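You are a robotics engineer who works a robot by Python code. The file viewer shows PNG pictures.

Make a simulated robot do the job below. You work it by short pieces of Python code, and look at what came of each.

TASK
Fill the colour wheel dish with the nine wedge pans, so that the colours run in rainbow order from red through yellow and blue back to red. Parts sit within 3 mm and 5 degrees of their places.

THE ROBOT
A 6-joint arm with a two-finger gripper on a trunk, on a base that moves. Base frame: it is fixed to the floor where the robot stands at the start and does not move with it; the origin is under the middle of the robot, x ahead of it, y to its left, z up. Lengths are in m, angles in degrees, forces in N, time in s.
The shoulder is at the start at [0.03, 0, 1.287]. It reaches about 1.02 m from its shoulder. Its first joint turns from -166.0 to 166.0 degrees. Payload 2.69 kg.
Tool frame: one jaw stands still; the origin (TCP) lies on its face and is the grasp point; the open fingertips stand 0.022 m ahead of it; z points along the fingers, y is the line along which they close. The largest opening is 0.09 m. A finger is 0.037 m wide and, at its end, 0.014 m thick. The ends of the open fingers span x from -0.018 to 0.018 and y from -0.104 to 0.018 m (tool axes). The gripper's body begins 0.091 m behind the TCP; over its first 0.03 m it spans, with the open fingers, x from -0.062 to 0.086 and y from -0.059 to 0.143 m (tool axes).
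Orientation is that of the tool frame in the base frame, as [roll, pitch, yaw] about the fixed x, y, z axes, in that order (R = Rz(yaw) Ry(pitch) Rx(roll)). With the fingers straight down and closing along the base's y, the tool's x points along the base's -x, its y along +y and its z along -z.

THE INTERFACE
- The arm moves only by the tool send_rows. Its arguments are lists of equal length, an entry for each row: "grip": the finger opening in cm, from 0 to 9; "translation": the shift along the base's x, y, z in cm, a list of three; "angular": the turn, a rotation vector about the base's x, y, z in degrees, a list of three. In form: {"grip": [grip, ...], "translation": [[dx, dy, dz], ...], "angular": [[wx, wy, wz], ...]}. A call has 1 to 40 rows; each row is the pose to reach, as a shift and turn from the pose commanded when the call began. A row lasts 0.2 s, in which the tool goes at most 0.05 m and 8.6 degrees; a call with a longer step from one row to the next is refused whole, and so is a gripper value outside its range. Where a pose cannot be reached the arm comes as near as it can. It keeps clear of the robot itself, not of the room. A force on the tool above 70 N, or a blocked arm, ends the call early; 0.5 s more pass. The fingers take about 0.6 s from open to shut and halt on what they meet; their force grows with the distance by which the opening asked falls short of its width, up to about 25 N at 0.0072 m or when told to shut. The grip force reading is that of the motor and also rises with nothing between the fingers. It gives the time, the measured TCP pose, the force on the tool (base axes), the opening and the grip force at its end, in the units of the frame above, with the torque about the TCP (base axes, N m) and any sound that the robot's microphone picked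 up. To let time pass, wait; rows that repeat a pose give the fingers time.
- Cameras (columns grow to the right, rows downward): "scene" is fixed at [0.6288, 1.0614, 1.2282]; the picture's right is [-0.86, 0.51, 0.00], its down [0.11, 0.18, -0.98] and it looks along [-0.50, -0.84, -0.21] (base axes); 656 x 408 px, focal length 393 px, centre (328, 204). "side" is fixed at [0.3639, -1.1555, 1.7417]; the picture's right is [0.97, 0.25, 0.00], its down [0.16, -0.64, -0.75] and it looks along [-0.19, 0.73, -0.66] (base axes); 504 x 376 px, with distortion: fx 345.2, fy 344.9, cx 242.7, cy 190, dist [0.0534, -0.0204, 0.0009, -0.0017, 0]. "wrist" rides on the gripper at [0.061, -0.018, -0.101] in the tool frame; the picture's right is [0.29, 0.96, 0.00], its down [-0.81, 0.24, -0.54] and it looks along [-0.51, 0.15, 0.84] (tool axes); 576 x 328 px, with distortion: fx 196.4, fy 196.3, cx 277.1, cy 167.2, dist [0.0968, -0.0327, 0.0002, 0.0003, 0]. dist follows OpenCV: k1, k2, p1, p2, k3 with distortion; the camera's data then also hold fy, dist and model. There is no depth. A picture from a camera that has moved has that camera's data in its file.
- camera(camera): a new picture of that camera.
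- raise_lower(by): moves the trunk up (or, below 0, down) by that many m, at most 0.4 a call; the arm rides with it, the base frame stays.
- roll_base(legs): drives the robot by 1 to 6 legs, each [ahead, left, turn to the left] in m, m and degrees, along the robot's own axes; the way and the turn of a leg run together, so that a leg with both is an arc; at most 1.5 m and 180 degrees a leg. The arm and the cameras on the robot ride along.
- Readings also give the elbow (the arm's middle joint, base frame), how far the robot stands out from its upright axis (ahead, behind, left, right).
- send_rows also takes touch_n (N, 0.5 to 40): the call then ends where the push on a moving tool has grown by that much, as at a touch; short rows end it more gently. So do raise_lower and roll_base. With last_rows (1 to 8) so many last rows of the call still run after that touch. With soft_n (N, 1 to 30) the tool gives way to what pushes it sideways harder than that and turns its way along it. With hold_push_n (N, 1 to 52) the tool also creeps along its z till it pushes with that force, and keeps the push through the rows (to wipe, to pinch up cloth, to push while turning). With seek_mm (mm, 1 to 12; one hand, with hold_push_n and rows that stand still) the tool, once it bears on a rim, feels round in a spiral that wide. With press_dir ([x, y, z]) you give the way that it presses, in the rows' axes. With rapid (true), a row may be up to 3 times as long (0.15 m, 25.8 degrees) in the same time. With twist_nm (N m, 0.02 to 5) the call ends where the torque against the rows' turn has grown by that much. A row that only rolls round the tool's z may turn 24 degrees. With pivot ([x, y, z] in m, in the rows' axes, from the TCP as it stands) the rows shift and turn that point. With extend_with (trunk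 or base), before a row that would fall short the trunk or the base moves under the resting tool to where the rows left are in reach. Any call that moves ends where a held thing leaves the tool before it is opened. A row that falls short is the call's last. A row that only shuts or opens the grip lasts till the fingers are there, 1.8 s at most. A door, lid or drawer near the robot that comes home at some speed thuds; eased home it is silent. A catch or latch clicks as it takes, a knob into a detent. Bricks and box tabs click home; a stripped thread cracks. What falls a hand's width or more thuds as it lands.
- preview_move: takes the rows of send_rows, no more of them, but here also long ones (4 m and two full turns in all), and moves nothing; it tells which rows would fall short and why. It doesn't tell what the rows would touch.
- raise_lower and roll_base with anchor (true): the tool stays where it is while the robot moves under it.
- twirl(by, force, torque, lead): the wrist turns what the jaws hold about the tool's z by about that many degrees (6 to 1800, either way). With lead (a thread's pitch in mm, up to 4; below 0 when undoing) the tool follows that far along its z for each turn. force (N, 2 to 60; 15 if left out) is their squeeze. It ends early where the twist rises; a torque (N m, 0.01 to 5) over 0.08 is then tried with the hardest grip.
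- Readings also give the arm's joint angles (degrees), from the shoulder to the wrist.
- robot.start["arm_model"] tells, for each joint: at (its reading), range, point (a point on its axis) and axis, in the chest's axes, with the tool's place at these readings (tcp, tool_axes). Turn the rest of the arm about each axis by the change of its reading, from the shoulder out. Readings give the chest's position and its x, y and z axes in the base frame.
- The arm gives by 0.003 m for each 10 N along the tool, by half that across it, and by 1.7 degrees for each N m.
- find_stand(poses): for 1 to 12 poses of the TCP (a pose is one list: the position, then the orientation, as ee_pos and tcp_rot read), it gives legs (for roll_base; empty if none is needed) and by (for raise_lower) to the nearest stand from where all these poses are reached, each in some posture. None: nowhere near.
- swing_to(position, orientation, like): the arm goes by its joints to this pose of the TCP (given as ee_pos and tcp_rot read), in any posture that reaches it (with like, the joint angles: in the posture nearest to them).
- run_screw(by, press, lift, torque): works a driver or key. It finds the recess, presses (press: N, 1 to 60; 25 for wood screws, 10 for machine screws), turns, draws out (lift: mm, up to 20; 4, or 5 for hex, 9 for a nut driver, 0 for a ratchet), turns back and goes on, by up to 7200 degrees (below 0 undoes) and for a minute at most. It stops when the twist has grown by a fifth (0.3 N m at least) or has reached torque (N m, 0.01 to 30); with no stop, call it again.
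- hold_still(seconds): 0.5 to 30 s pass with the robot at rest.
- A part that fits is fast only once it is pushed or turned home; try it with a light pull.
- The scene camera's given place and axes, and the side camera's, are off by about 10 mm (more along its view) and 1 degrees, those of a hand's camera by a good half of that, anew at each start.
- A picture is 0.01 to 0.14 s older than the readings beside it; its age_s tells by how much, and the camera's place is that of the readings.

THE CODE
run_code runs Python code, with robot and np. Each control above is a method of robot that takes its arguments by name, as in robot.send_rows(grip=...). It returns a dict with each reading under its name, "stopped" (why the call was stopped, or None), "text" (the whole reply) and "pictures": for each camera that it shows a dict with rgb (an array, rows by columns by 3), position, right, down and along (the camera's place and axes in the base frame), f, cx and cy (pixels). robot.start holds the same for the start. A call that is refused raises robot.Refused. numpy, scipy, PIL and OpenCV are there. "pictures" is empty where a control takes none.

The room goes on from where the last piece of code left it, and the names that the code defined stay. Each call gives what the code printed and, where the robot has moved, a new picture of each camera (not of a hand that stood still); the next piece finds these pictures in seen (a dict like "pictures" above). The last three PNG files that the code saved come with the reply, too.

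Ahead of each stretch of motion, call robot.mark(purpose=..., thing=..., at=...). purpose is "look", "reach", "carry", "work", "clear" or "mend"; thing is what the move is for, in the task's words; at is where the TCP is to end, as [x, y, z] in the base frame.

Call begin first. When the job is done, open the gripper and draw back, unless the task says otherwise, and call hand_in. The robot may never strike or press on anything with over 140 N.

Request:
begin()

```text
The code runs in /workdir/runs/start0.
t: 0.0
ee_pos: [0.2218, -0.4172, 1.1101]
tcp_rot: [179.9, -0.1, 180.0]
wrist_force: [0.3, 0.1, 0.2]
ft_torque: [0.04, 0.0, 0.01]
opening: 0.0901
grip_force: 0.2
joint angles: [65.3, 25.8, 0.0, 119.7, 0.0, 34.5, -65.2]
elbow: [0.1183, -0.1943, 1.6357]
trunk travel left (down, up): [-0.356, 0.184]
robot x, y, heading: [0.0011, -0.0007, 0.2]
stands out: [0.299, 0.27, 0.27, 0.525]
chest position: [0.0018, -0.0025, 1.2873]
chest axes: [[1.0, 0.0, -0.0014], [0.0, 1.0, 0.0022], [0.0014, -0.0022, 1.0]]
at 0 s; pictures: scene, wrist, side
```

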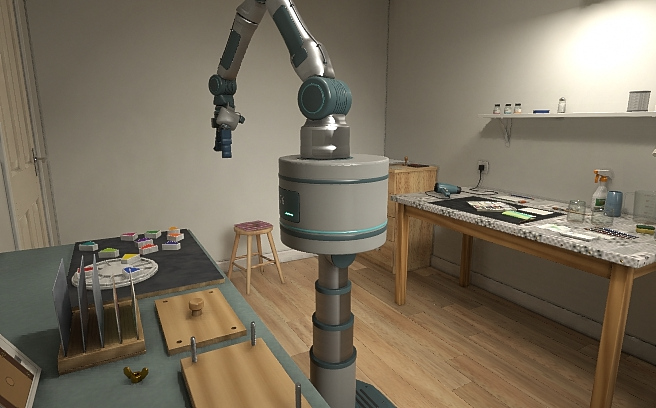

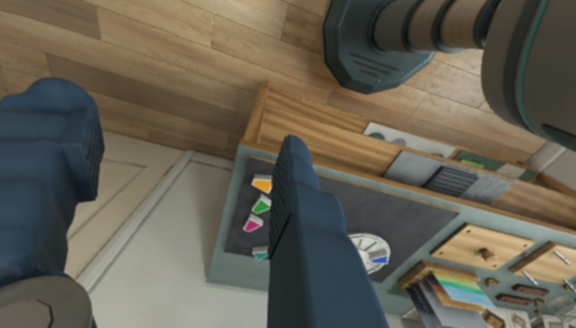

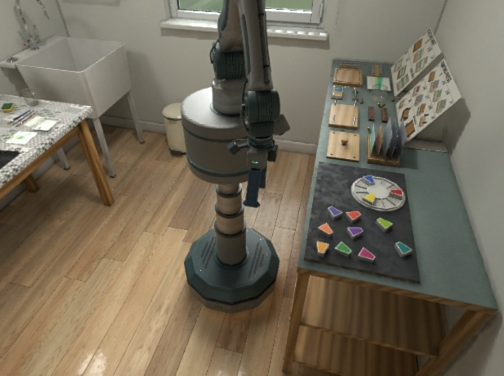

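```python
import cv2, json
from PIL import Image
S=robot.start
print(S.keys())
for k,v in S.items():
    if k not in('pictures','text'): print(k,v)
for n,p in S['pictures'].items():
    print(n,{k:v for k,v in p.items() if k!='rgb'}, p['rgb'].shape)
def crop(rgb,x0,y0,x1,y1,s,name):
    im=Image.fromarray(rgb[y0:y1,x0:x1]).resize(((x1-x0)*s,(y1-y0)*s),Image.BICUBIC); im.save(name)
crop(S['pictures']['side']['rgb'],295,155,435,295,7,'a.png')
crop(S['pictures']['scene']['rgb'],50,215,240,310,6,'b.png')
crop(S['pictures']['wrist']['rgb'],210,140,420,300,5,'c.png')
```

```text
dict_keys(['stopped', 'text', 't', 'ee_pos', 'tcp_rot', 'wrist_force', 'ft_torque', 'opening', 'grip_force', 'joint angles', 'elbow', 'trunk travel left (down, up)', 'robot x, y, heading', 'stands out', 'chest position', 'chest axes', 'pictures', 'arm_model'])
stopped None
t 0.0
ee_pos [0.2218, -0.4172, 1.1101]
tcp_rot [179.9, -0.1, 180.0]
wrist_force [0.3, 0.1, 0.2]
ft_torque [0.04, 0.0, 0.01]
opening 0.0901
grip_force 0.2
joint angles [65.3, 25.8, 0.0, 119.7, 0.0, 34.5, -65.2]
elbow [0.1183, -0.1943, 1.6357]
trunk travel left (down, up) [-0.356, 0.184]
robot x, y, heading [0.0011, -0.0007, 0.2]
stands out [0.299, 0.27, 0.27, 0.525]
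chest position [0.0018, -0.0025, 1.2873]
chest axes [[1.0, 0.0, -0.0014], [0.0, 1.0, 0.0022], [0.0014, -0.0022, 1.0]]
arm_model {'at': [65.26, 25.76, 0.0, 119.66, -0.02, 34.51, -65.25], 'range': [[-164.0, 164.0], [-84.0, 118.0], [0.0, 0.0], [2.0, 147.0], [-164.0, 164.0], [-115.0, 115.0], [-172.0, 172.0]], 'point': [[0.0284, 0.0024, -0.1724], [0.0282, 0.0028, 0.0007], [0.0502, -0.045, 0.1104], [0.1164, -0.1889, 0.3494], [0.1586, -0.2804, 0.2734], [0.2194, -0.4121, 0.0642], [0.2195, -0.4123, -0.0058]], 'axis': [[0.0014, -0.0022, -1.0], [0.9082, 0.4185, 0.0004], [0.0, 0.0, 0.0], [0.9082, 0.4185, 0.0004], [0.2387, -0.5173, -0.8219], [0.9081, 0.4188, 0.0002], [0.0018, -0.0034, -1.0]], 'slides': [False, False, False, False, False, False, False], 'tcp': [0.2198, -0.4129, -0.1738], 'tool_axes': [[-1.0, -0.0001, -0.0018], [-0.0001, 1.0, -0.0034], [0.0018, -0.0034, -1.0]]}
scene {'position': array([0.6288, 1.0614, 1.2282]), 'right': array([-0.8623,  0.5063,  0.    ]), 'down': array([ 0.1062,  0.1809, -0.9778]), 'along': array([-0.4951, -0.8432, -0.2097]), 'f': 392.8, 'cx': 328.0, 'cy': 204.0, 'age_s': 0.131} (408, 656, 3)
wrist {'position': array([ 0.161 , -0.4365,  1.2111]), 'right': array([-0.2873,  0.9579,  0.002 ]), 'down': array([0.8091, 0.2415, 0.5358]), 'along': array([ 0.5128,  0.1556, -0.8444]), 'f': 196.4, 'cx': 277.1, 'cy': 167.2, 'fy': 196.3, 'dist': array([ 0.0968, -0.0327,  0.0002,  0.0003,  0.    ]), 'model': 'radial', 'age_s': 0.109} (328, 576, 3)
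side {'position': array([ 0.3639, -1.1555,  1.7417]), 'right': array([0.9691, 0.2465, 0.    ]), 'down': array([ 0.1622, -0.6378, -0.7529]), 'along': array([-0.1856,  0.7297, -0.6581]), 'f': 345.2, 'cx': 242.7, 'cy': 190.0, 'fy': 344.9, 'dist': array([ 0.0534, -0.0204,  0.0009, -0.0017,  0.    ]), 'model': 'radial', 'age_s': 0.109} (376, 504, 3)
at 0 s; pictures: a.png, b.png, c.png
```

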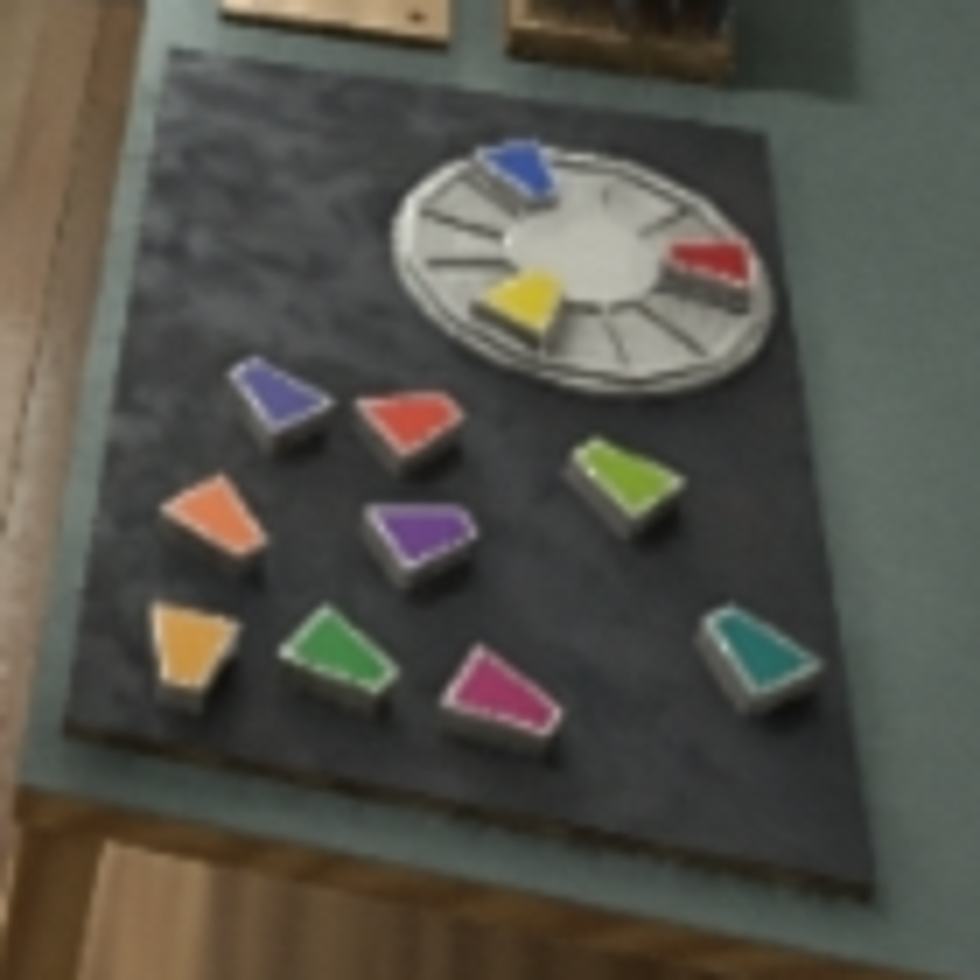

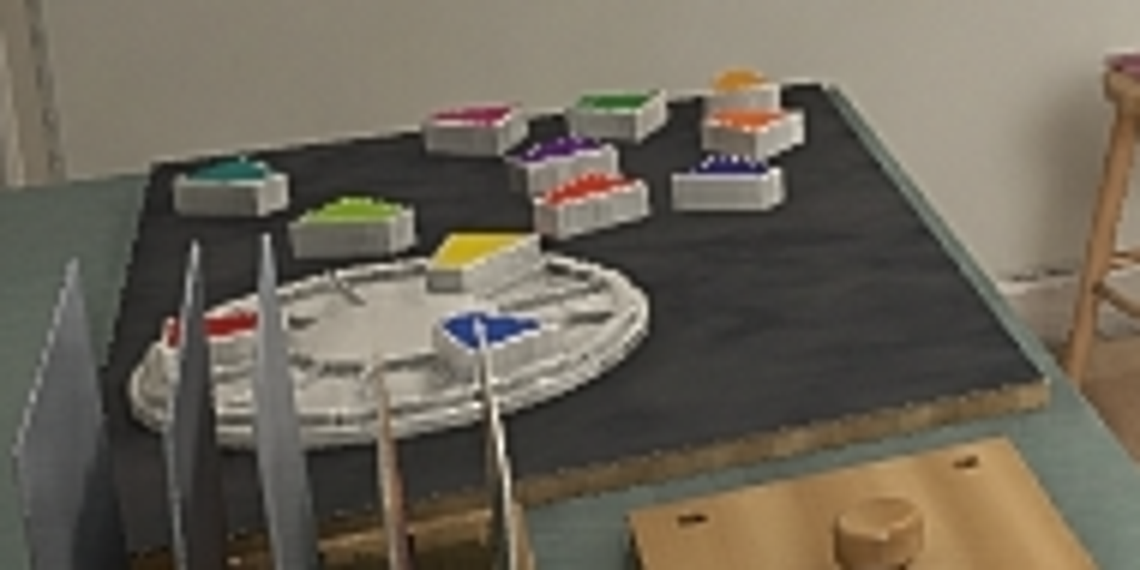

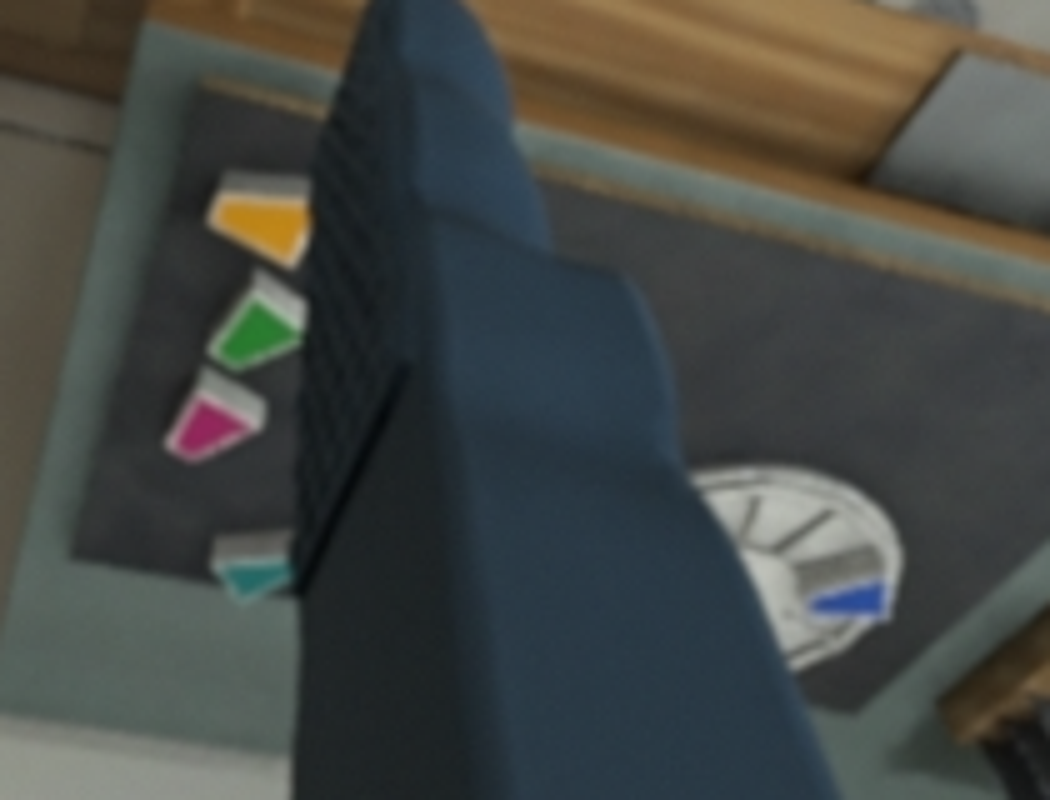

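```python
from scipy.spatial.transform import Rotation as Rot
from scipy.optimize import least_squares
np.set_printoptions(precision=4,suppress=True,linewidth=150)
def Kd(p):
    K=np.array([[p['f'],0,p['cx']],[0,p.get('fy',p['f']),p['cy']],[0,0,1.]])
    return K,np.array(p.get('dist',np.zeros(5)),float)
def Rc(p):
    R=np.array([p['right'],p['down'],p['along']]).T
    u,s,vt=np.linalg.svd(R); return u@vt
def ray(p,uv):
    K,d=Kd(p); uv=np.array(uv,float).reshape(-1,1,2)
    n=cv2.undistortPointsIter(uv,K,d,None,None,(3,50,1e-9)).reshape(-1,2)
    r=np.c_[n,np.ones(len(n))]@Rc(p).T
    return r/np.linalg.norm(r,axis=1,keepdims=True)
def proj(p,X):
    K,d=Kd(p); X=np.array(X,float).reshape(-1,3)
    c=(X-p['position'])@Rc(p)
    x=c[:,0]/c[:,2]; y=c[:,1]/c[:,2]; r2=x*x+y*y
    f=1+d[0]*r2+d[1]*r2*r2+d[4]*r2**3
    xd=x*f+2*d[2]*x*y+d[3]*(r2+2*x*x); yd=y*f+d[2]*(r2+2*y*y)+2*d[3]*x*y
    return np.c_[K[0,0]*xd+K[0,2],K[1,1]*yd+K[1,2]]
def onz(p,uv,z):
    r=ray(p,uv); t=(z-p['position'][2])/r[:,2]; return p['position']+r*t[:,None]
def tri(obs):
    A=np.zeros((3,3));b=np.zeros(3)
    for p,uv in obs:
        r=ray(p,uv)[0]; M=np.eye(3)-np.outer(r,r); A+=M; b+=M@p['position']
    X=np.linalg.solve(A,b); return X,[np.round(proj(p,X)[0]-uv,1) for p,uv in obs]
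P0=S['pictures']
sd=lambda x,y:np.array([295+(x+.5)/7-.5,155+(y+.5)/7-.5])
sc=lambda x,y:np.array([50+(x+.5)/6-.5,215+(y+.5)/6-.5])
wr=lambda x,y:np.array([210+(x+.5)/5-.5,140+(y+.5)/5-.5])
pts={'bv':(sd(278,395),sc(730,168)),'ro':(sd(410,420),sc(588,189)),'o':(sd(215,515),sc(750,119)),'v':(sd(420,530),sc(562,152)),
'yg':(sd(628,480),sc(355,210)),'yo':(sd(190,643),sc(742,80),wr(265,226)),'g':(sd(338,652),sc(615,101),wr(255,335)),'m':(sd(498,692),sc(475,115),wr(208,427)),'bg':(sd(758,655),sc(232,171),wr(255,577)),
'Y':(sd(525,300),sc(480,247)),'B':(sd(520,168),sc(488,328),wr(855,601)),'R':(sd(715,260),sc(205,326)),
'c1':(sd(170,48),sc(1045,380)),'c2':(sd(65,730),sc(828,85),wr(200,92)),'c3':(sd(875,885),sc(152,163),wr(72,556))}
est={}
for k,v in pts.items():
    X,e=tri(list(zip([P0['side'],P0['scene'],P0['wrist']],v))); est[k]=X; print(k,X,e)
```

```text
bv [ 0.4611 -0.1997  0.853 ] [array([-1.3, -0.4]), array([-1.6,  0.2])]
ro [ 0.5282 -0.2018  0.8526] [array([-1.2, -0.2]), array([-1.5,  0.1])]
o [ 0.4357 -0.2923  0.8519] [array([-1.3, -0.4]), array([-1.5,  0.2])]
v [ 0.5332 -0.2785  0.8524] [array([-1.4, -0.3]), array([-1.6,  0. ])]
yg [ 0.6319 -0.2208  0.8543] [array([-1.5, -0.1]), array([-1.9, -0.1])]
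yo [ 0.4286 -0.3849  0.8549] [array([-1.9,  0.6]), array([-2.6, -0.8]), array([ 2.1, -0.8])]
g [ 0.4967 -0.3732  0.8546] [array([-1.5,  0.8]), array([-1.9, -0.8]), array([ 1.6, -0.3])]
m [ 0.5675 -0.3805  0.8551] [array([-1.6,  1.1]), array([-1.6, -0.8]), array([1.5, 0.3])]
bg [ 0.6836 -0.327   0.855 ] [array([-1.5,  0.9]), array([-1.5, -0.6]), array([0.8, 0.4])]
Y [ 0.584  -0.1039  0.8621] [array([-1.3, -0.1]), array([-1.9,  0. ])]
B [0.5872 0.0051 0.8622] [array([-0.3,  1. ]), array([-1.3, -0.7]), array([1.7, 0.1])]
R [ 0.6873 -0.0467  0.8637] [array([-0.2,  0. ]), array([-0.4, -0. ])]
c1 [0.3844 0.119  0.8347] [array([-0.3, -0.1]), array([-0.6,  0.2])]
c2 [ 0.377  -0.4288  0.8333] [array([-2.2, -0.4]), array([-3.8, -0.6]), array([ 2.2, -2.6])]
c3 [ 0.7243 -0.4319  0.8366] [array([-2.3,  1.2]), array([-1.4, -0.4]), array([0.7, 1.3])]
at 0 s; pictures: none, as the robot has not moved
```

```python
def grab(cam,n=8):
    ims=[];p=None
    for i in range(n):
        p=robot.camera(camera=cam)['pictures'][cam]; ims.append(p['rgb'].astype(np.float32))
    q=dict(p); q['rgb']=np.clip(np.mean(ims,0)+.5,0,255).astype(np.uint8); q['f32']=np.mean(ims,0); q['sd']=np.std(ims,0).mean()
    return q
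def top(p,z,x0,x1,y0,y1,res=0.0005,grid=0.05,name=None):
    # picture: up = +x, left = +y
    xs=np.arange(x1,x0,-res); ys=np.arange(y1,y0,-res)
    X,Y=np.meshgrid(xs,ys,indexing='ij')
    uv=proj(p,np.c_[X.ravel(),Y.ravel(),np.full(X.size,z)]).astype(np.float32).reshape(len(xs),len(ys),2)
    im=cv2.remap(p['rgb'],uv[...,0],uv[...,1],cv2.INTER_CUBIC)
    if grid:
        for x in np.arange(np.ceil(x0/grid)*grid,x1,grid):
            r=int(round((x1-x)/res)); cv2.line(im,(0,r),(12,r),(255,255,0),1); cv2.putText(im,'%.2f'%x,(14,r+4),0,0.4,(255,255,0),1)
            for y in np.arange(np.ceil(y0/grid)*grid,y1,grid):
                c=int(round((y1-y)/res)); cv2.circle(im,(c,r),1,(0,255,255),-1)
        for y in np.arange(np.ceil(y0/grid)*grid,y1,grid):
            c=int(round((y1-y)/res)); cv2.line(im,(c,0),(c,12),(255,255,0),1); cv2.putText(im,'%.2f'%y,(c-15,25),0,0.4,(255,255,0),1)
    if name: Image.fromarray(im).save(name)
    return im
side0=grab('side'); scene0=grab('scene'); wrist0=grab('wrist')
print(side0['sd'],scene0['sd'],wrist0['sd'])
top(side0,0.853,0.35,0.76,-0.46,0.12,name='a.png')
crop(scene0['rgb'],190,60,270,170,8,'b.png')
crop(side0['rgb'],215,85,305,220,7,'c.png')
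```

```text
0.72597665 0.6955026 7.2442575
at 0 s; pictures: a.png, b.png, c.png
```

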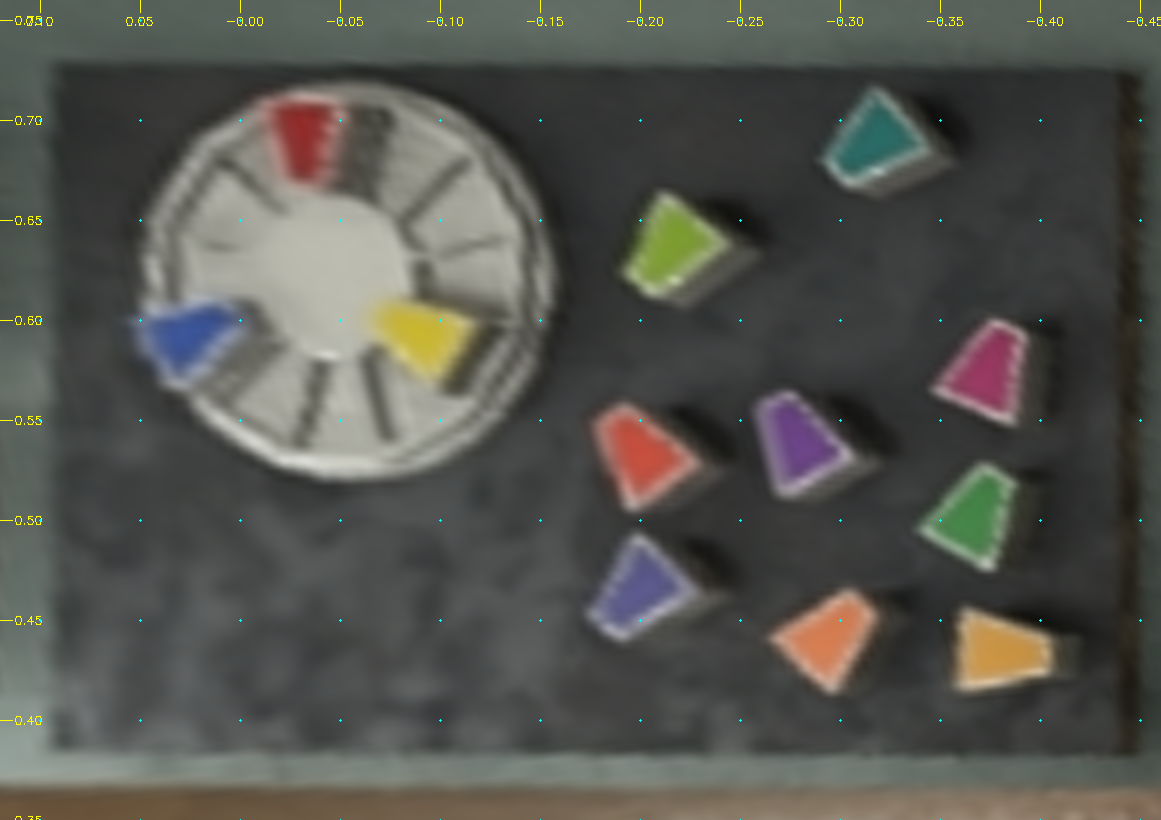

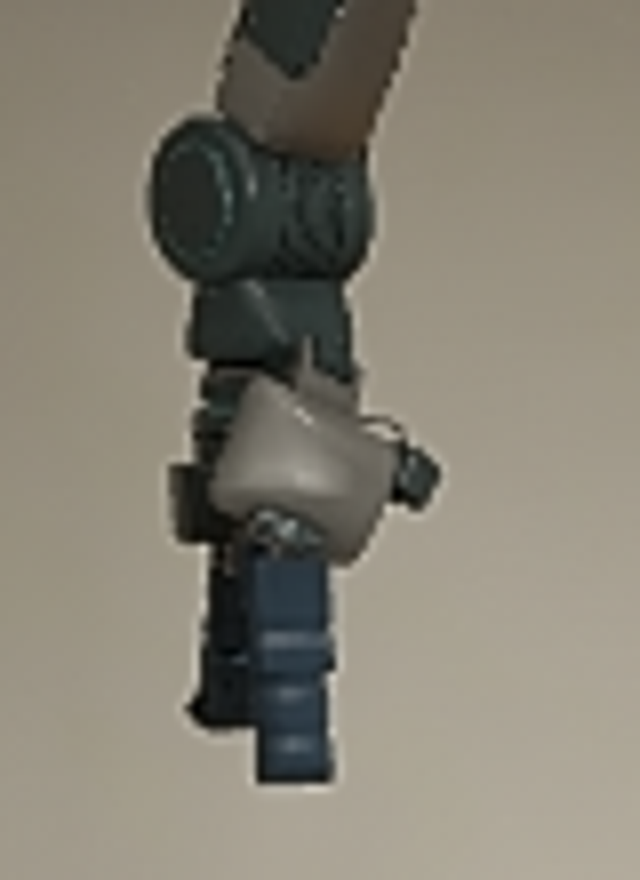

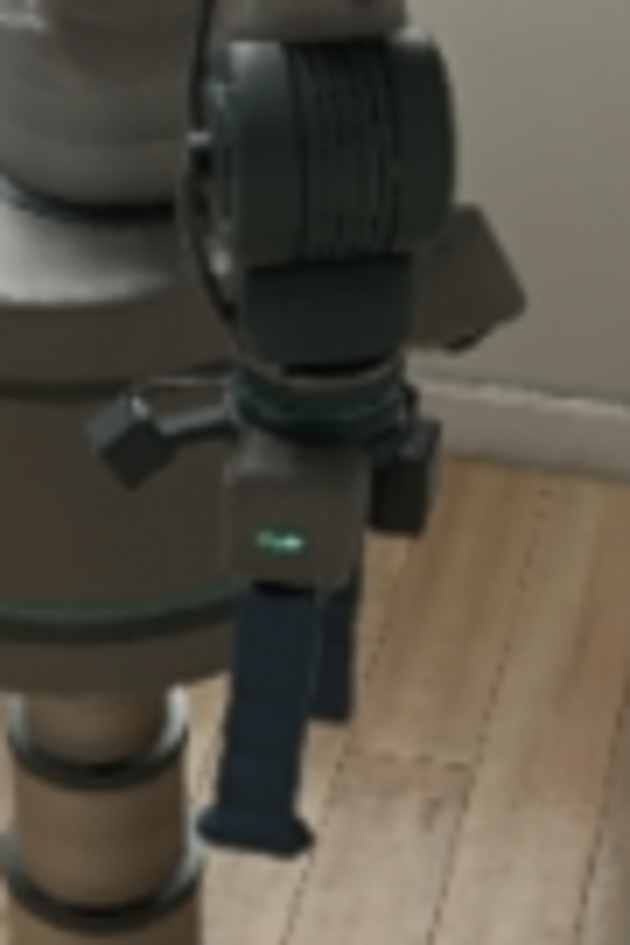

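```python
ims=[robot.camera(camera='wrist')['pictures']['wrist']['rgb'] for i in range(5)]
print([ (i.mean().round(1), np.abs(i.astype(float)-ims[0]).mean().round(2)) for i in ims])
def gam(rgb,g=0.6): return (255*(rgb/255.)**g).astype(np.uint8)
crop(gam(ims[-1]),0,0,576,328,2,'a.png')
sc2=lambda x,y:np.array([190+(x+.5)/8-.5,60+(y+.5)/8-.5])
sd2=lambda x,y:np.array([215+(x+.5)/7-.5,85+(y+.5)/7-.5])
for nm,X in dict(fixtip=[0.2218,-0.4172,1.088],fixtipo=[0.2218,-0.4172+.018,1.088],mov=[0.2218,-0.5072,1.088],mov2=[0.2218,-0.5072,1.11]).items():
    a=proj(scene0,X)[0]; b=proj(side0,X)[0]
    print(nm,(a-[190,60]+.5)*8,(b-[215,85]+.5)*7, proj(wrist0,X)[0]*2)
crop(gam(scene0['rgb']),200,105,255,165,14,'b.png')
crop(gam(side0['rgb']),230,140,285,215,12,'c.png')
```

```text
[(np.float64(82.9), np.float64(0.0)), (np.float64(87.0), np.float64(4.1)), (np.float64(90.0), np.float64(7.14)), (np.float64(95.7), np.float64(12.83)), (np.float64(92.3), np.float64(9.41))]
fixtip [262.2398 786.9072] [304.8907 734.2515] [556.3947 299.9633]
fixtipo [273.0463 790.072 ] [314.119  706.8244] [604.5072 312.743 ]
mov [211.3747 772.0108] [254.8306 883.0669] [272.3251 222.8188]
mov2 [208.7041 727.2252] [255.7388 841.6277] [220.2342 248.2212]
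at 0 s; pictures: a.png, b.png, c.png
```

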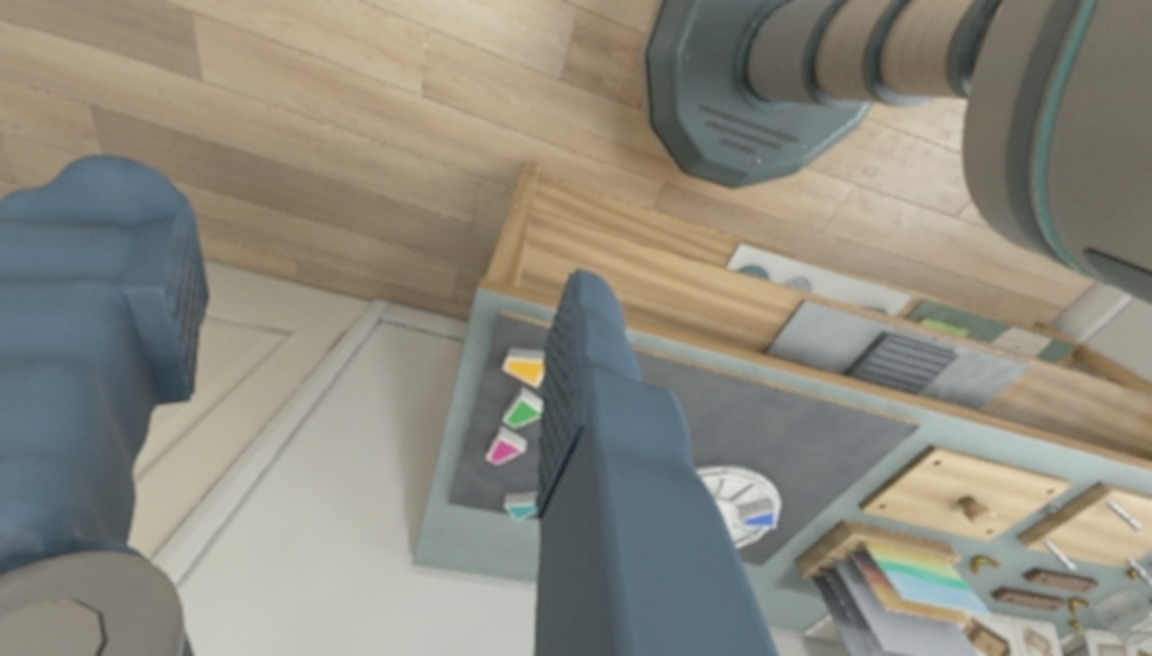

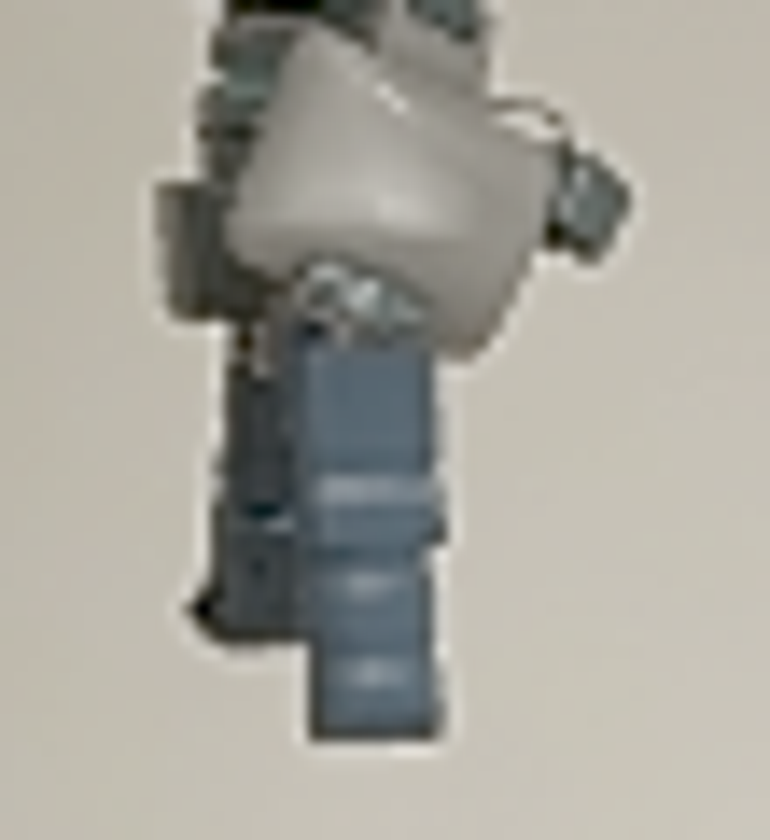

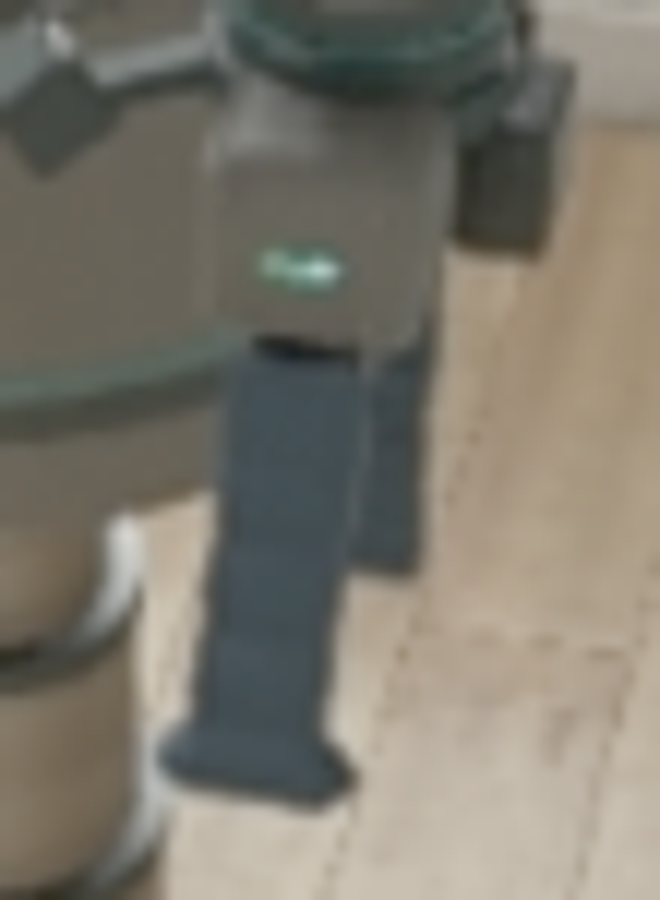

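```python
def TR(r): return Rot.from_euler('xyz',r['tcp_rot'],degrees=True).as_matrix(), np.array(r['ee_pos'])
R0,t0=TR(S)
pw=P0['wrist']
camT=dict(pw); camT['position']=R0.T@(pw['position']-t0)
for k in('right','down','along'): camT[k]=R0.T@pw[k]
print({k:v for k,v in camT.items() if k!='rgb'})
w=grab('wrist',12)
crop(gam(w['rgb'],0.55),0,60,130,328,4,'a.png')
crop(gam(w['rgb'],0.55),240,120,400,328,5,'b.png')
def onx(p,uv,x):
    r=ray(p,uv); t=(x-p['position'][0])/r[:,0]; return p['position']+r*t[:,None]
for nm,uv,x in [('fix near tip',(583,365),.015),('fix far tip',(573,275),-.015),('fix pad back near',(582,428),.015),('fix pad back far',(540,512),-.015),('mov a',(190,400),-.015),('mov b',(208,298),-.015),('mov c',(170,290),.015),('mov d',(195,215),.015),('hinge',(45,640),.02)]:
    print(nm,onx(camT,np.array(uv)/2,x), onx(camT,np.array(uv)/2,-x))
```

```text
{'position': array([ 0.061 , -0.0191, -0.1009]), 'right': array([0.2873, 0.9579, 0.0002]), 'down': array([-0.8082,  0.2424, -0.5368]), 'along': array([-0.5143,  0.1541,  0.8438]), 'f': 196.4, 'cx': 277.1, 'cy': 167.2, 'fy': 196.3, 'dist': array([ 0.0968, -0.0327,  0.0002,  0.0003,  0.    ]), 'model': 'radial', 'age_s': 0.109}
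fix near tip [[ 0.015   0.001  -0.0346]] [[-0.015   0.0141  0.0086]]
fix far tip [[-0.015   0.0136  0.0847]] [[0.015  0.0007 0.0114]]
fix pad back near [[ 0.015  -0.0004 -0.0529]] [[-0.015   0.0118 -0.0215]]
fix pad back far [[-0.015   0.0005 -0.0489]] [[ 0.015  -0.0073 -0.0694]]
mov a [[-0.015  -0.0743 -0.0365]] [[ 0.015  -0.0525 -0.0619]]
mov b [[-0.015  -0.0936 -0.0019]] [[ 0.015  -0.0642 -0.041 ]]
mov c [[ 0.015  -0.0693 -0.0412]] [[-0.015  -0.1021 -0.0022]]
mov d [[ 0.015  -0.0837 -0.0144]] [[-0.015  -0.1258  0.0421]]
hinge [[ 0.02   -0.0427 -0.0883]] [[-0.02   -0.0657 -0.0759]]
at 0 s; pictures: a.png, b.png
```

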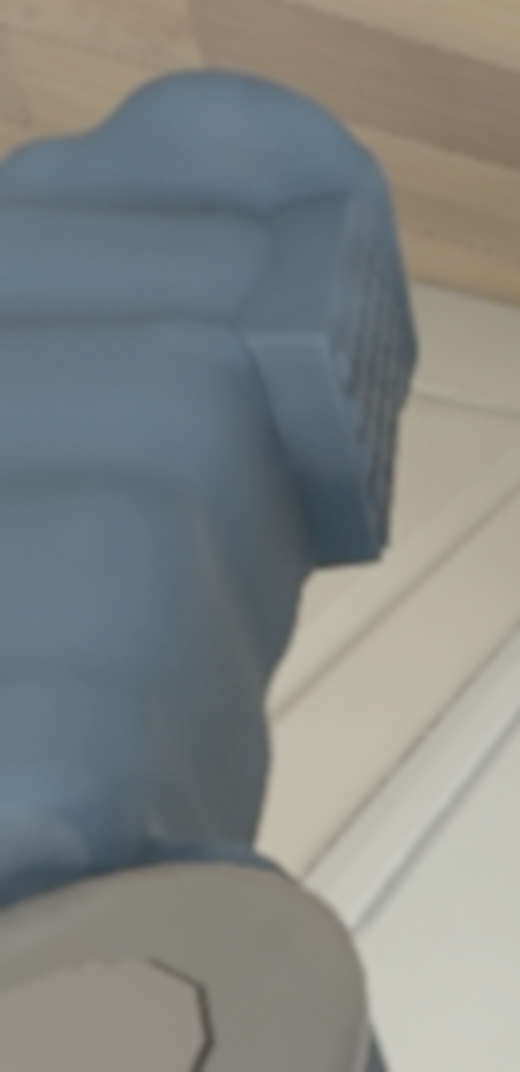

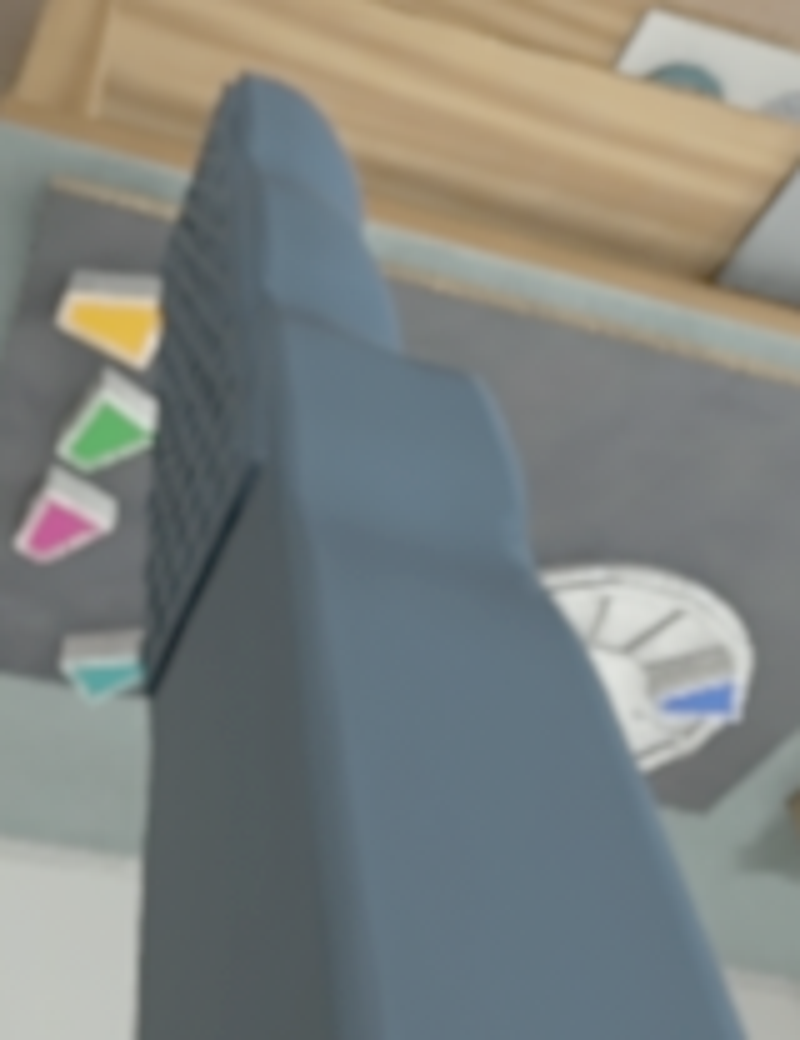

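```python
def Rpsi(psi,ty=0,tx=0):
    # tool pointing down, +y of the tool at azimuth psi; then tilts about tool y and tool x
    a=np.radians(psi); y=np.array([np.cos(a),np.sin(a),0]); z=np.array([0,0,-1.]); x=np.cross(y,z)
    return np.c_[x,y,z]@Rot.from_euler('x',tx,degrees=True).as_matrix()@Rot.from_euler('y',ty,degrees=True).as_matrix()
def eul(R): return list(Rot.from_matrix(R).as_euler('xyz',degrees=True))
pans0={'ro':(0.533,-0.197,37),'v':(0.538,-0.278,30),'bv':(0.463,-0.198,135),'o':(0.443,-0.296,-45),'yo':(0.435,-0.383,-92),'g':(0.504,-0.369,-31),'m':(0.577,-0.376,-24),'yg':(0.634,-0.213,139),'bg':(0.687,-0.314,130)}
slotA={'R':0,'ro':-30,'o':-60,'yo':-90,'Y':-120,'yg':-150,'g':180,'bg':150,'B':120,'bv':90,'v':60,'m':30}
C0=np.array([0.625,-0.05])
for flip in (0,180):
    for k,(x,y,f) in pans0.items():
        a=slotA[k]; c=C0+0.06*np.array([np.cos(np.radians(a)),np.sin(np.radians(a))])
        r1=robot.find_stand(poses=[[x,y,0.86]+eul(Rpsi(f+flip))]); r2=robot.find_stand(poses=[[c[0],c[1],0.865]+eul(Rpsi(a+180+flip))])
        print(flip,k,{q:r1[q] for q in r1 if q in('legs','by')},{q:r2[q] for q in r2 if q in('legs','by')})
print(r1)
```

```text
0 ro {'legs': [], 'by': 0.0} {'legs': [[0.075, 0.0, 0.0]], 'by': 0.0}
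0 v {'legs': [], 'by': 0.0} {'legs': [[0.075, 0.0, 0.0]], 'by': 0.0}
0 bv {'legs': [], 'by': 0.0} {'legs': [[0.0, 0.075, 0.0]], 'by': 0.0}
0 o {'legs': [], 'by': 0.0} {'legs': [[0.075, 0.0, 0.0]], 'by': 0.0}
0 yo {'legs': [], 'by': 0.0} {'legs': [], 'by': 0.0}
0 g {'legs': [], 'by': 0.0} {'legs': [], 'by': 0.0}
0 m {'legs': [[0.075, -0.075, 0.0]], 'by': 0.0} {'legs': [[0.075, 0.0, 0.0]], 'by': 0.0}
0 yg {'legs': [[0.075, 0.0, 0.0]], 'by': 0.0} {'legs': [], 'by': 0.0}
0 bg {'legs': [[0.075, -0.15, 0.0]], 'by': 0.0} {'legs': [], 'by': 0.0}
180 ro {'legs': [], 'by': 0.0} {'legs': [[0.075, 0.0, 0.0]], 'by': 0.0}
180 v {'legs': [], 'by': 0.0} {'legs': [[0.075, 0.0, 0.0]], 'by': 0.0}
180 bv {'legs': [], 'by': 0.0} {'legs': [], 'by': 0.0}
180 o {'legs': [], 'by': 0.0} {'legs': [[0.075, 0.0, 0.0]], 'by': 0.0}
180 yo {'legs': [], 'by': 0.0} {'legs': [], 'by': 0.0}
180 g {'legs': [], 'by': 0.0} {'legs': [], 'by': 0.0}
180 m {'legs': [[0.075, -0.075, 0.0]], 'by': 0.0} {'legs': [[0.075, 0.0, 0.0]], 'by': 0.0}
180 yg {'legs': [[0.075, 0.0, 0.0]], 'by': 0.0} {'legs': [], 'by': 0.0}
180 bg {'legs': [[0.075, -0.15, 0.0]], 'by': 0.0} {'legs': [], 'by': 0.0}
{'stopped': None, 'text': 'legs: [[0.075, -0.15, 0.0]]\nby: 0.0', 'legs': [[0.075, -0.15, 0.0]], 'by': 0.0, 'pictures': {}}
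at 0 s; pictures: scene, wrist, side
```

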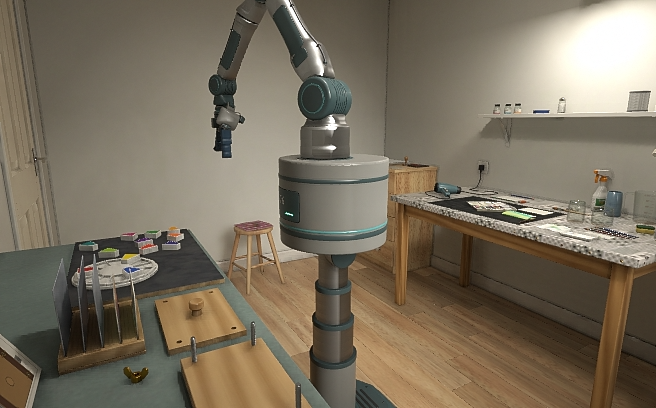

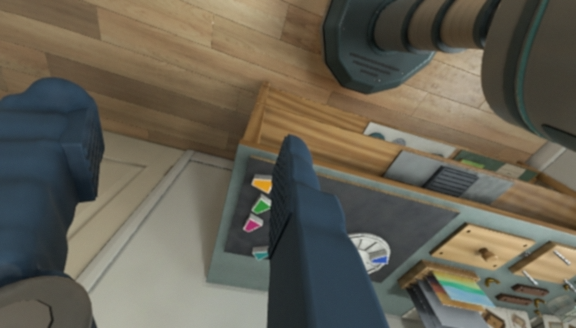

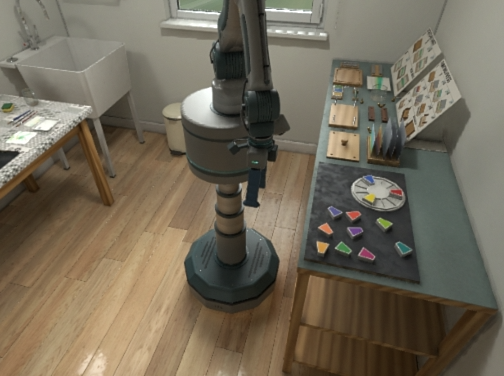

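```python
AM=S['arm_model']
def fk(q):
    R=np.eye(3); t=np.zeros(3)
    for i in range(7):
        ax=np.array(AM['axis'][i]); 
        if np.linalg.norm(ax)<.5: continue
        Ri=Rot.from_rotvec(ax/np.linalg.norm(ax)*np.radians(q[i]-AM['at'][i])).as_matrix(); p=np.array(AM['point'][i])
        t=t+R@(p-Ri@p); R=R@Ri
    return R@np.array(AM['tool_axes']).T, R@np.array(AM['tcp'])+t
def ik(R,t,chest,q0=None):
    d=np.array(t)-chest; j1=-np.degrees(np.arctan2(d[1],d[0]-.028)); psi=np.degrees(np.arctan2(R[1,1],R[0,1]))
    if q0 is None: q0=np.array([j1,50,0,80,0,50,(90-j1-psi+180)%360-180])
    def f(q):
        Rq,tq=fk(q); return np.r_[tq-d,0.3*Rot.from_matrix(Rq@R.T).as_rotvec(),q[2]*1e-3]
    s=least_squares(f,q0); return s.x,np.abs(s.fun).max()
ch=np.array([0.002,-0.21,1.287])
for flip in (0,180):
    for k,(x,y,f) in pans0.items():
        a=slotA[k]; c=C0+0.06*np.array([np.cos(np.radians(a)),np.sin(np.radians(a))])
        print(flip,k,ik(Rpsi(f+flip),[x,y,.86],ch)[0].round(0),ik(Rpsi(a+180+flip),[c[0],c[1],.865],ch)[0].round(0))
poses=[[0.70,-0.33,0.86]+eul(Rpsi(130)),[0.435,-0.40,0.86]+eul(Rpsi(-92)),[0.59,-0.39,0.86]+eul(Rpsi(-24)),[0.69,-0.01,0.865]+eul(Rpsi(210)),[0.625,0.02,0.865]+eul(Rpsi(-90)),[0.69,-0.09,0.865]+eul(Rpsi(150))]
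print(robot.find_stand(poses=poses)['text'])
```

```text
0 ro [ -1.  61.  -0. 105.   1.  14.  54.] [-11.  72.   0.  70.   0.  38. -49.]
0 v [  8.  61.   0. 103.   0.  16.  52.] [ -19.   72.    0.   70.    0.   38. -132.]
0 bv [ -1.  58.   0. 118.   2.   4. -45.] [ -20.   69.    0.   77.    0.   34. -160.]
0 o [ 12.  58.  -0. 119. 182.  -3. -59.] [-10.  69.   0.  77.   0.  34. -21.]
0 yo [ 23.  58.  -0. 116.   1.   6. 158.] [-9. 67.  0. 85.  0. 29.  9.]
0 g [ 19.  61.   0. 106.   0.  14. 102.] [-16.  63.   0.  95.   0.  22. 106.]
0 m [17. 65. -0. 91.  0. 24. 97.] [ -16.   74.   -0.   66.    0.   40. -104.]
0 yg [  1.  67.  -0.  84.   0.  29. -50.] [-13.  63.  -0.  95.   0.  22.  73.]
0 bg [  9.  74.   0.  68.   0.  39. -49.] [-19.  64.   0.  91.   0.  25. 139.]
180 ro [  -1.   61.    0.  105.    1.   14. -126.] [-11.  72.  -0.  70.   0.  38. 131.]
180 v [   8.   61.    0.  103.    0.   15. -128.] [-19.  72.   0.  70.   0.  38.  48.]
180 bv [ -1.  58.  -0. 118.   2.   4. 135.] [-20.  69.   0.  77.   0.  34.  20.]
180 o [  12.   58.    0.  119.  182.   -3. -239.] [-10.  69.   0.  77.   0.  34. 159.]
180 yo [ 23.  58.  -0. 116.   1.   6. -22.] [  -9.   67.    0.   85.    0.   29. -171.]
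180 g [ 19.  61.   0. 106.   0.  14. -78.] [-16.  63.  -0.  95.   0.  22. -74.]
180 m [ 17.  65.   0.  91.   0.  24. -83.] [-16.  74.  -0.  66.   0.  40.  76.]
180 yg [  1.  67.   0.  84.   0.  29. 130.] [ -13.   63.    0.   95.    0.   22. -107.]
180 bg [  9.  74.  -0.  68.   0.  39. 131.] [-19.  64.   0.  91.   0.  25. -41.]
legs: [[0.075, -0.15, 0.0]]
by: -0.1
at 0 s; pictures: scene, wrist, side
```

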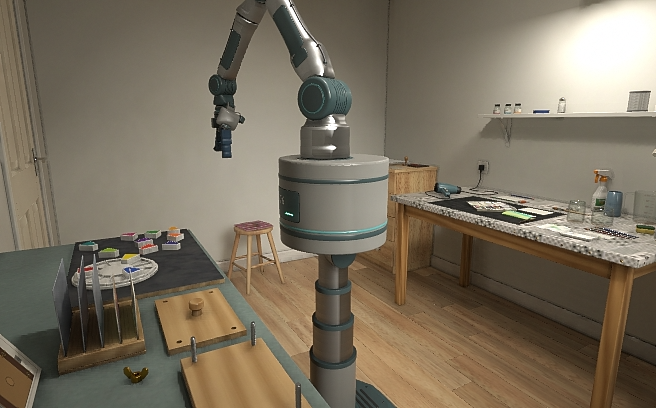

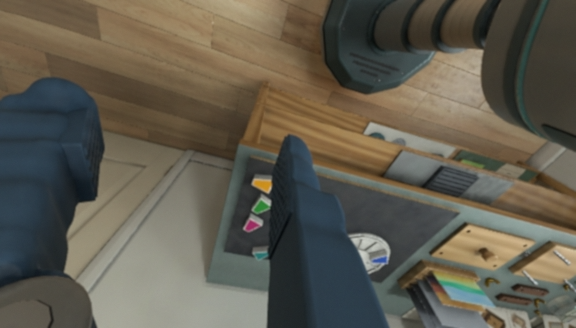

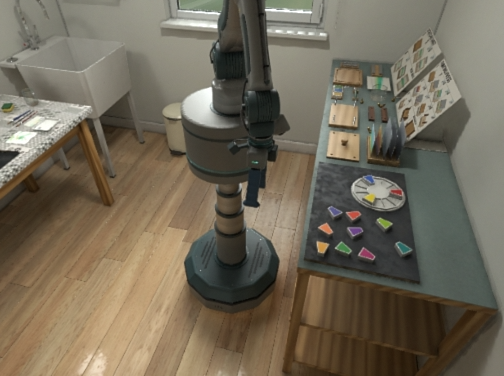

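```python
LOG=[]
def show(r):
    print({k:r[k] for k in ('stopped','t','ee_pos','tcp_rot','wrist_force','ft_torque','opening','grip_force','joint angles') if k in r})
    ex=[l for l in r['text'].split('\n') if not any(l.startswith(k) for k in ('t:','ee_pos','tcp_rot','wrist_force','ft_torque','opening','grip_force','joint angles','elbow','trunk travel','stands out','chest','robot x'))]
    if ex: print('  ',ex)
robot.mark(purpose='reach',thing='red-orange wedge pan',at=[0.52,-0.19,0.98])
r=robot.roll_base(legs=[[0,-0.21,0]]); show(r); print(r['robot x, y, heading'])
r=robot.raise_lower(by=-0.16); show(r); print(r['chest position'],r['chest axes'])
cur=r
```

```text
{'stopped': None, 't': 2.0, 'ee_pos': [0.2242, -0.6296, 1.1102], 'tcp_rot': [179.8, -0.1, -179.7], 'wrist_force': [-0.2, -0.5, -1.1], 'ft_torque': [-0.02, 0.01, 0.02], 'opening': 0.0901, 'grip_force': 0.1, 'joint angles': [65.2, 25.8, 0.0, 119.5, 0.0, 34.7, -65.2]}
[0.0047, -0.2145, 0.4]
{'stopped': None, 't': 4.6, 'ee_pos': [0.2236, -0.628, 0.9496], 'tcp_rot': [179.9, -0.1, -179.7], 'wrist_force': [0.1, 0.4, 0.4], 'ft_torque': [0.03, -0.01, 0.0], 'opening': 0.0901, 'grip_force': 0.1, 'joint angles': [65.3, 25.8, 0.0, 119.6, -0.1, 34.6, -65.2]}
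[0.0022, -0.2141, 1.1275] [[1.0, 0.0032, -0.0014], [-0.0032, 1.0, 0.0022], [0.0014, -0.0022, 1.0]]
at 5 s; pictures: scene, wrist, side
```

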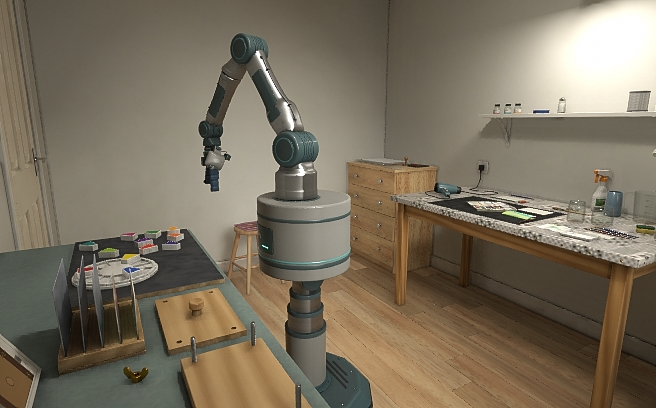

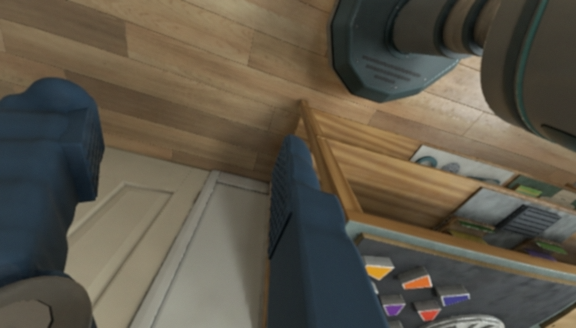

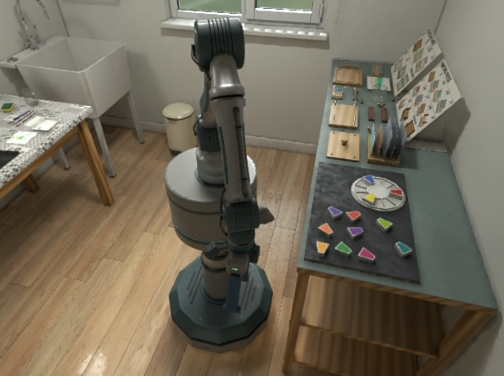

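```python
VIEWS=[]
def snap(tag,n=10):
    ims=[]
    for i in range(n):
        r=robot.camera(camera='wrist'); p=r['pictures']['wrist']; a=p['rgb'].astype(np.float32); ims.append(a)
    q=dict(p); q['f32']=np.mean(ims,0); q['rgb']=np.clip(q['f32']+.5,0,255).astype(np.uint8); q['tag']=tag
    q['R'],q['t']=TR(cur); q['opening']=cur['opening']; VIEWS.append(q); return q
snap('base')
def state(r,psi_hint):
    R,t=TR(r)
    def f(v): return Rot.from_matrix(Rpsi(*v)@R.T).as_rotvec()
    v=least_squares(f,[psi_hint,0,0]).x
    v[0]=psi_hint+(v[0]-psi_hint+180)%360-180
    return np.r_[t,v]
PSI=90.; GRIP=9.0
def rows(wps,grips=None,v=0.04,w=8.0,blend=0.4,ease=True,hold=0):
    # wps: [x,y,z,psi,ty,tx]; corners are rounded
    s0=state(cur,PSI); P=[s0]+[np.array(p,float) for p in wps]
    G=[GRIP]+(list(grips) if grips is not None else [GRIP]*len(wps))
    P=[np.r_[p,g] for p,g in zip(P,G)]
    def cost(a,b): return max(np.linalg.norm(a[:3]-b[:3])/v,np.linalg.norm(a[3:6]-b[3:6])/w,1e-6)
    pts=[P[0]]
    for i in range(1,len(P)-1):
        ca,cb=cost(P[i-1],P[i]),cost(P[i],P[i+1])
        a=P[i]+(P[i-1]-P[i])*min(blend,2.5/ca); b=P[i]+(P[i+1]-P[i])*min(blend,2.5/cb)
        for u in np.linspace(0,1,12): pts.append((1-u)**2*a+2*u*(1-u)*P[i]+u*u*b)
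    pts.append(P[-1]); pts=np.array(pts)
    c=np.r_[0,np.cumsum([cost(pts[i],pts[i+1]) for i in range(len(pts)-1)])]; L=c[-1]
    n=int(np.ceil(L+(2.0 if ease else 0)))
    n=max(n,1)
    sp=np.minimum(1,np.minimum(np.arange(n)+1,n-np.arange(n))/3.) if ease else np.ones(n)
    s=np.cumsum(sp)/sp.sum()*L
    Q=np.array([np.interp(s,c,pts[:,k]) for k in range(7)]).T
    R0=Rpsi(*s0[3:]); tr=[];an=[];prev=np.zeros(3)
    for q in Q:
        rv=Rot.from_matrix(Rpsi(*q[3:6])@R0.T).as_rotvec(); a=np.linalg.norm(rv)
        if a>1e-6:
            alt=rv/a*(a-2*np.pi)
            if np.linalg.norm(alt-prev)<np.linalg.norm(rv-prev): rv=alt
        prev=rv; an.append([float(x) for x in np.degrees(rv)]); tr.append([float(x) for x in (q[:3]-s0[:3])*100])
    g=[float(x) for x in Q[:,6]]
    for i in range(hold): g.append(g[-1]); tr.append(tr[-1]); an.append(an[-1])
    return dict(grip=g,translation=tr,angular=an)
def go(wps,grips=None,v=0.04,w=8.0,blend=0.4,ease=True,hold=0,**kw):
    global cur,PSI,GRIP
    a=rows(wps,grips,v,w,blend,ease,hold)
    r=robot.send_rows(**a,**kw); cur=r; PSI=state(r,wps[-1][3])[3]; GRIP=a['grip'][-1]; LOG.append(r); show(r)
    print('   state',state(r,PSI).round(4),'rows',len(a['grip'])); return r
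wp=[[0.52,-0.19,0.98,55,0,0]]
print(robot.preview_move(**rows(wp,[5.8]))['text'])
r=go(wp,[5.8])
v=snap('over_ro')
crop(v['rgb'],0,0,576,328,2,'a.png')
```

```text
every row is in reach
{'stopped': None, 't': 9.1, 'ee_pos': [0.5208, -0.1897, 0.9796], 'tcp_rot': [-179.9, 0.1, 144.8], 'wrist_force': [-0.3, -0.6, -0.9], 'ft_torque': [-0.02, -0.03, 0.0], 'opening': 0.0583, 'grip_force': 0.0, 'joint angles': [-2.5, 25.7, 0.0, 113.1, -0.2, 41.1, 37.9]}
   ["joints allow a turn about the tool's z of: [130.0, -210.0]"]
   state [ 0.5208 -0.1897  0.9796 54.7998 -0.1     0.1   ] rows 16
at 9 s; pictures: scene, wrist, side, a.png
```

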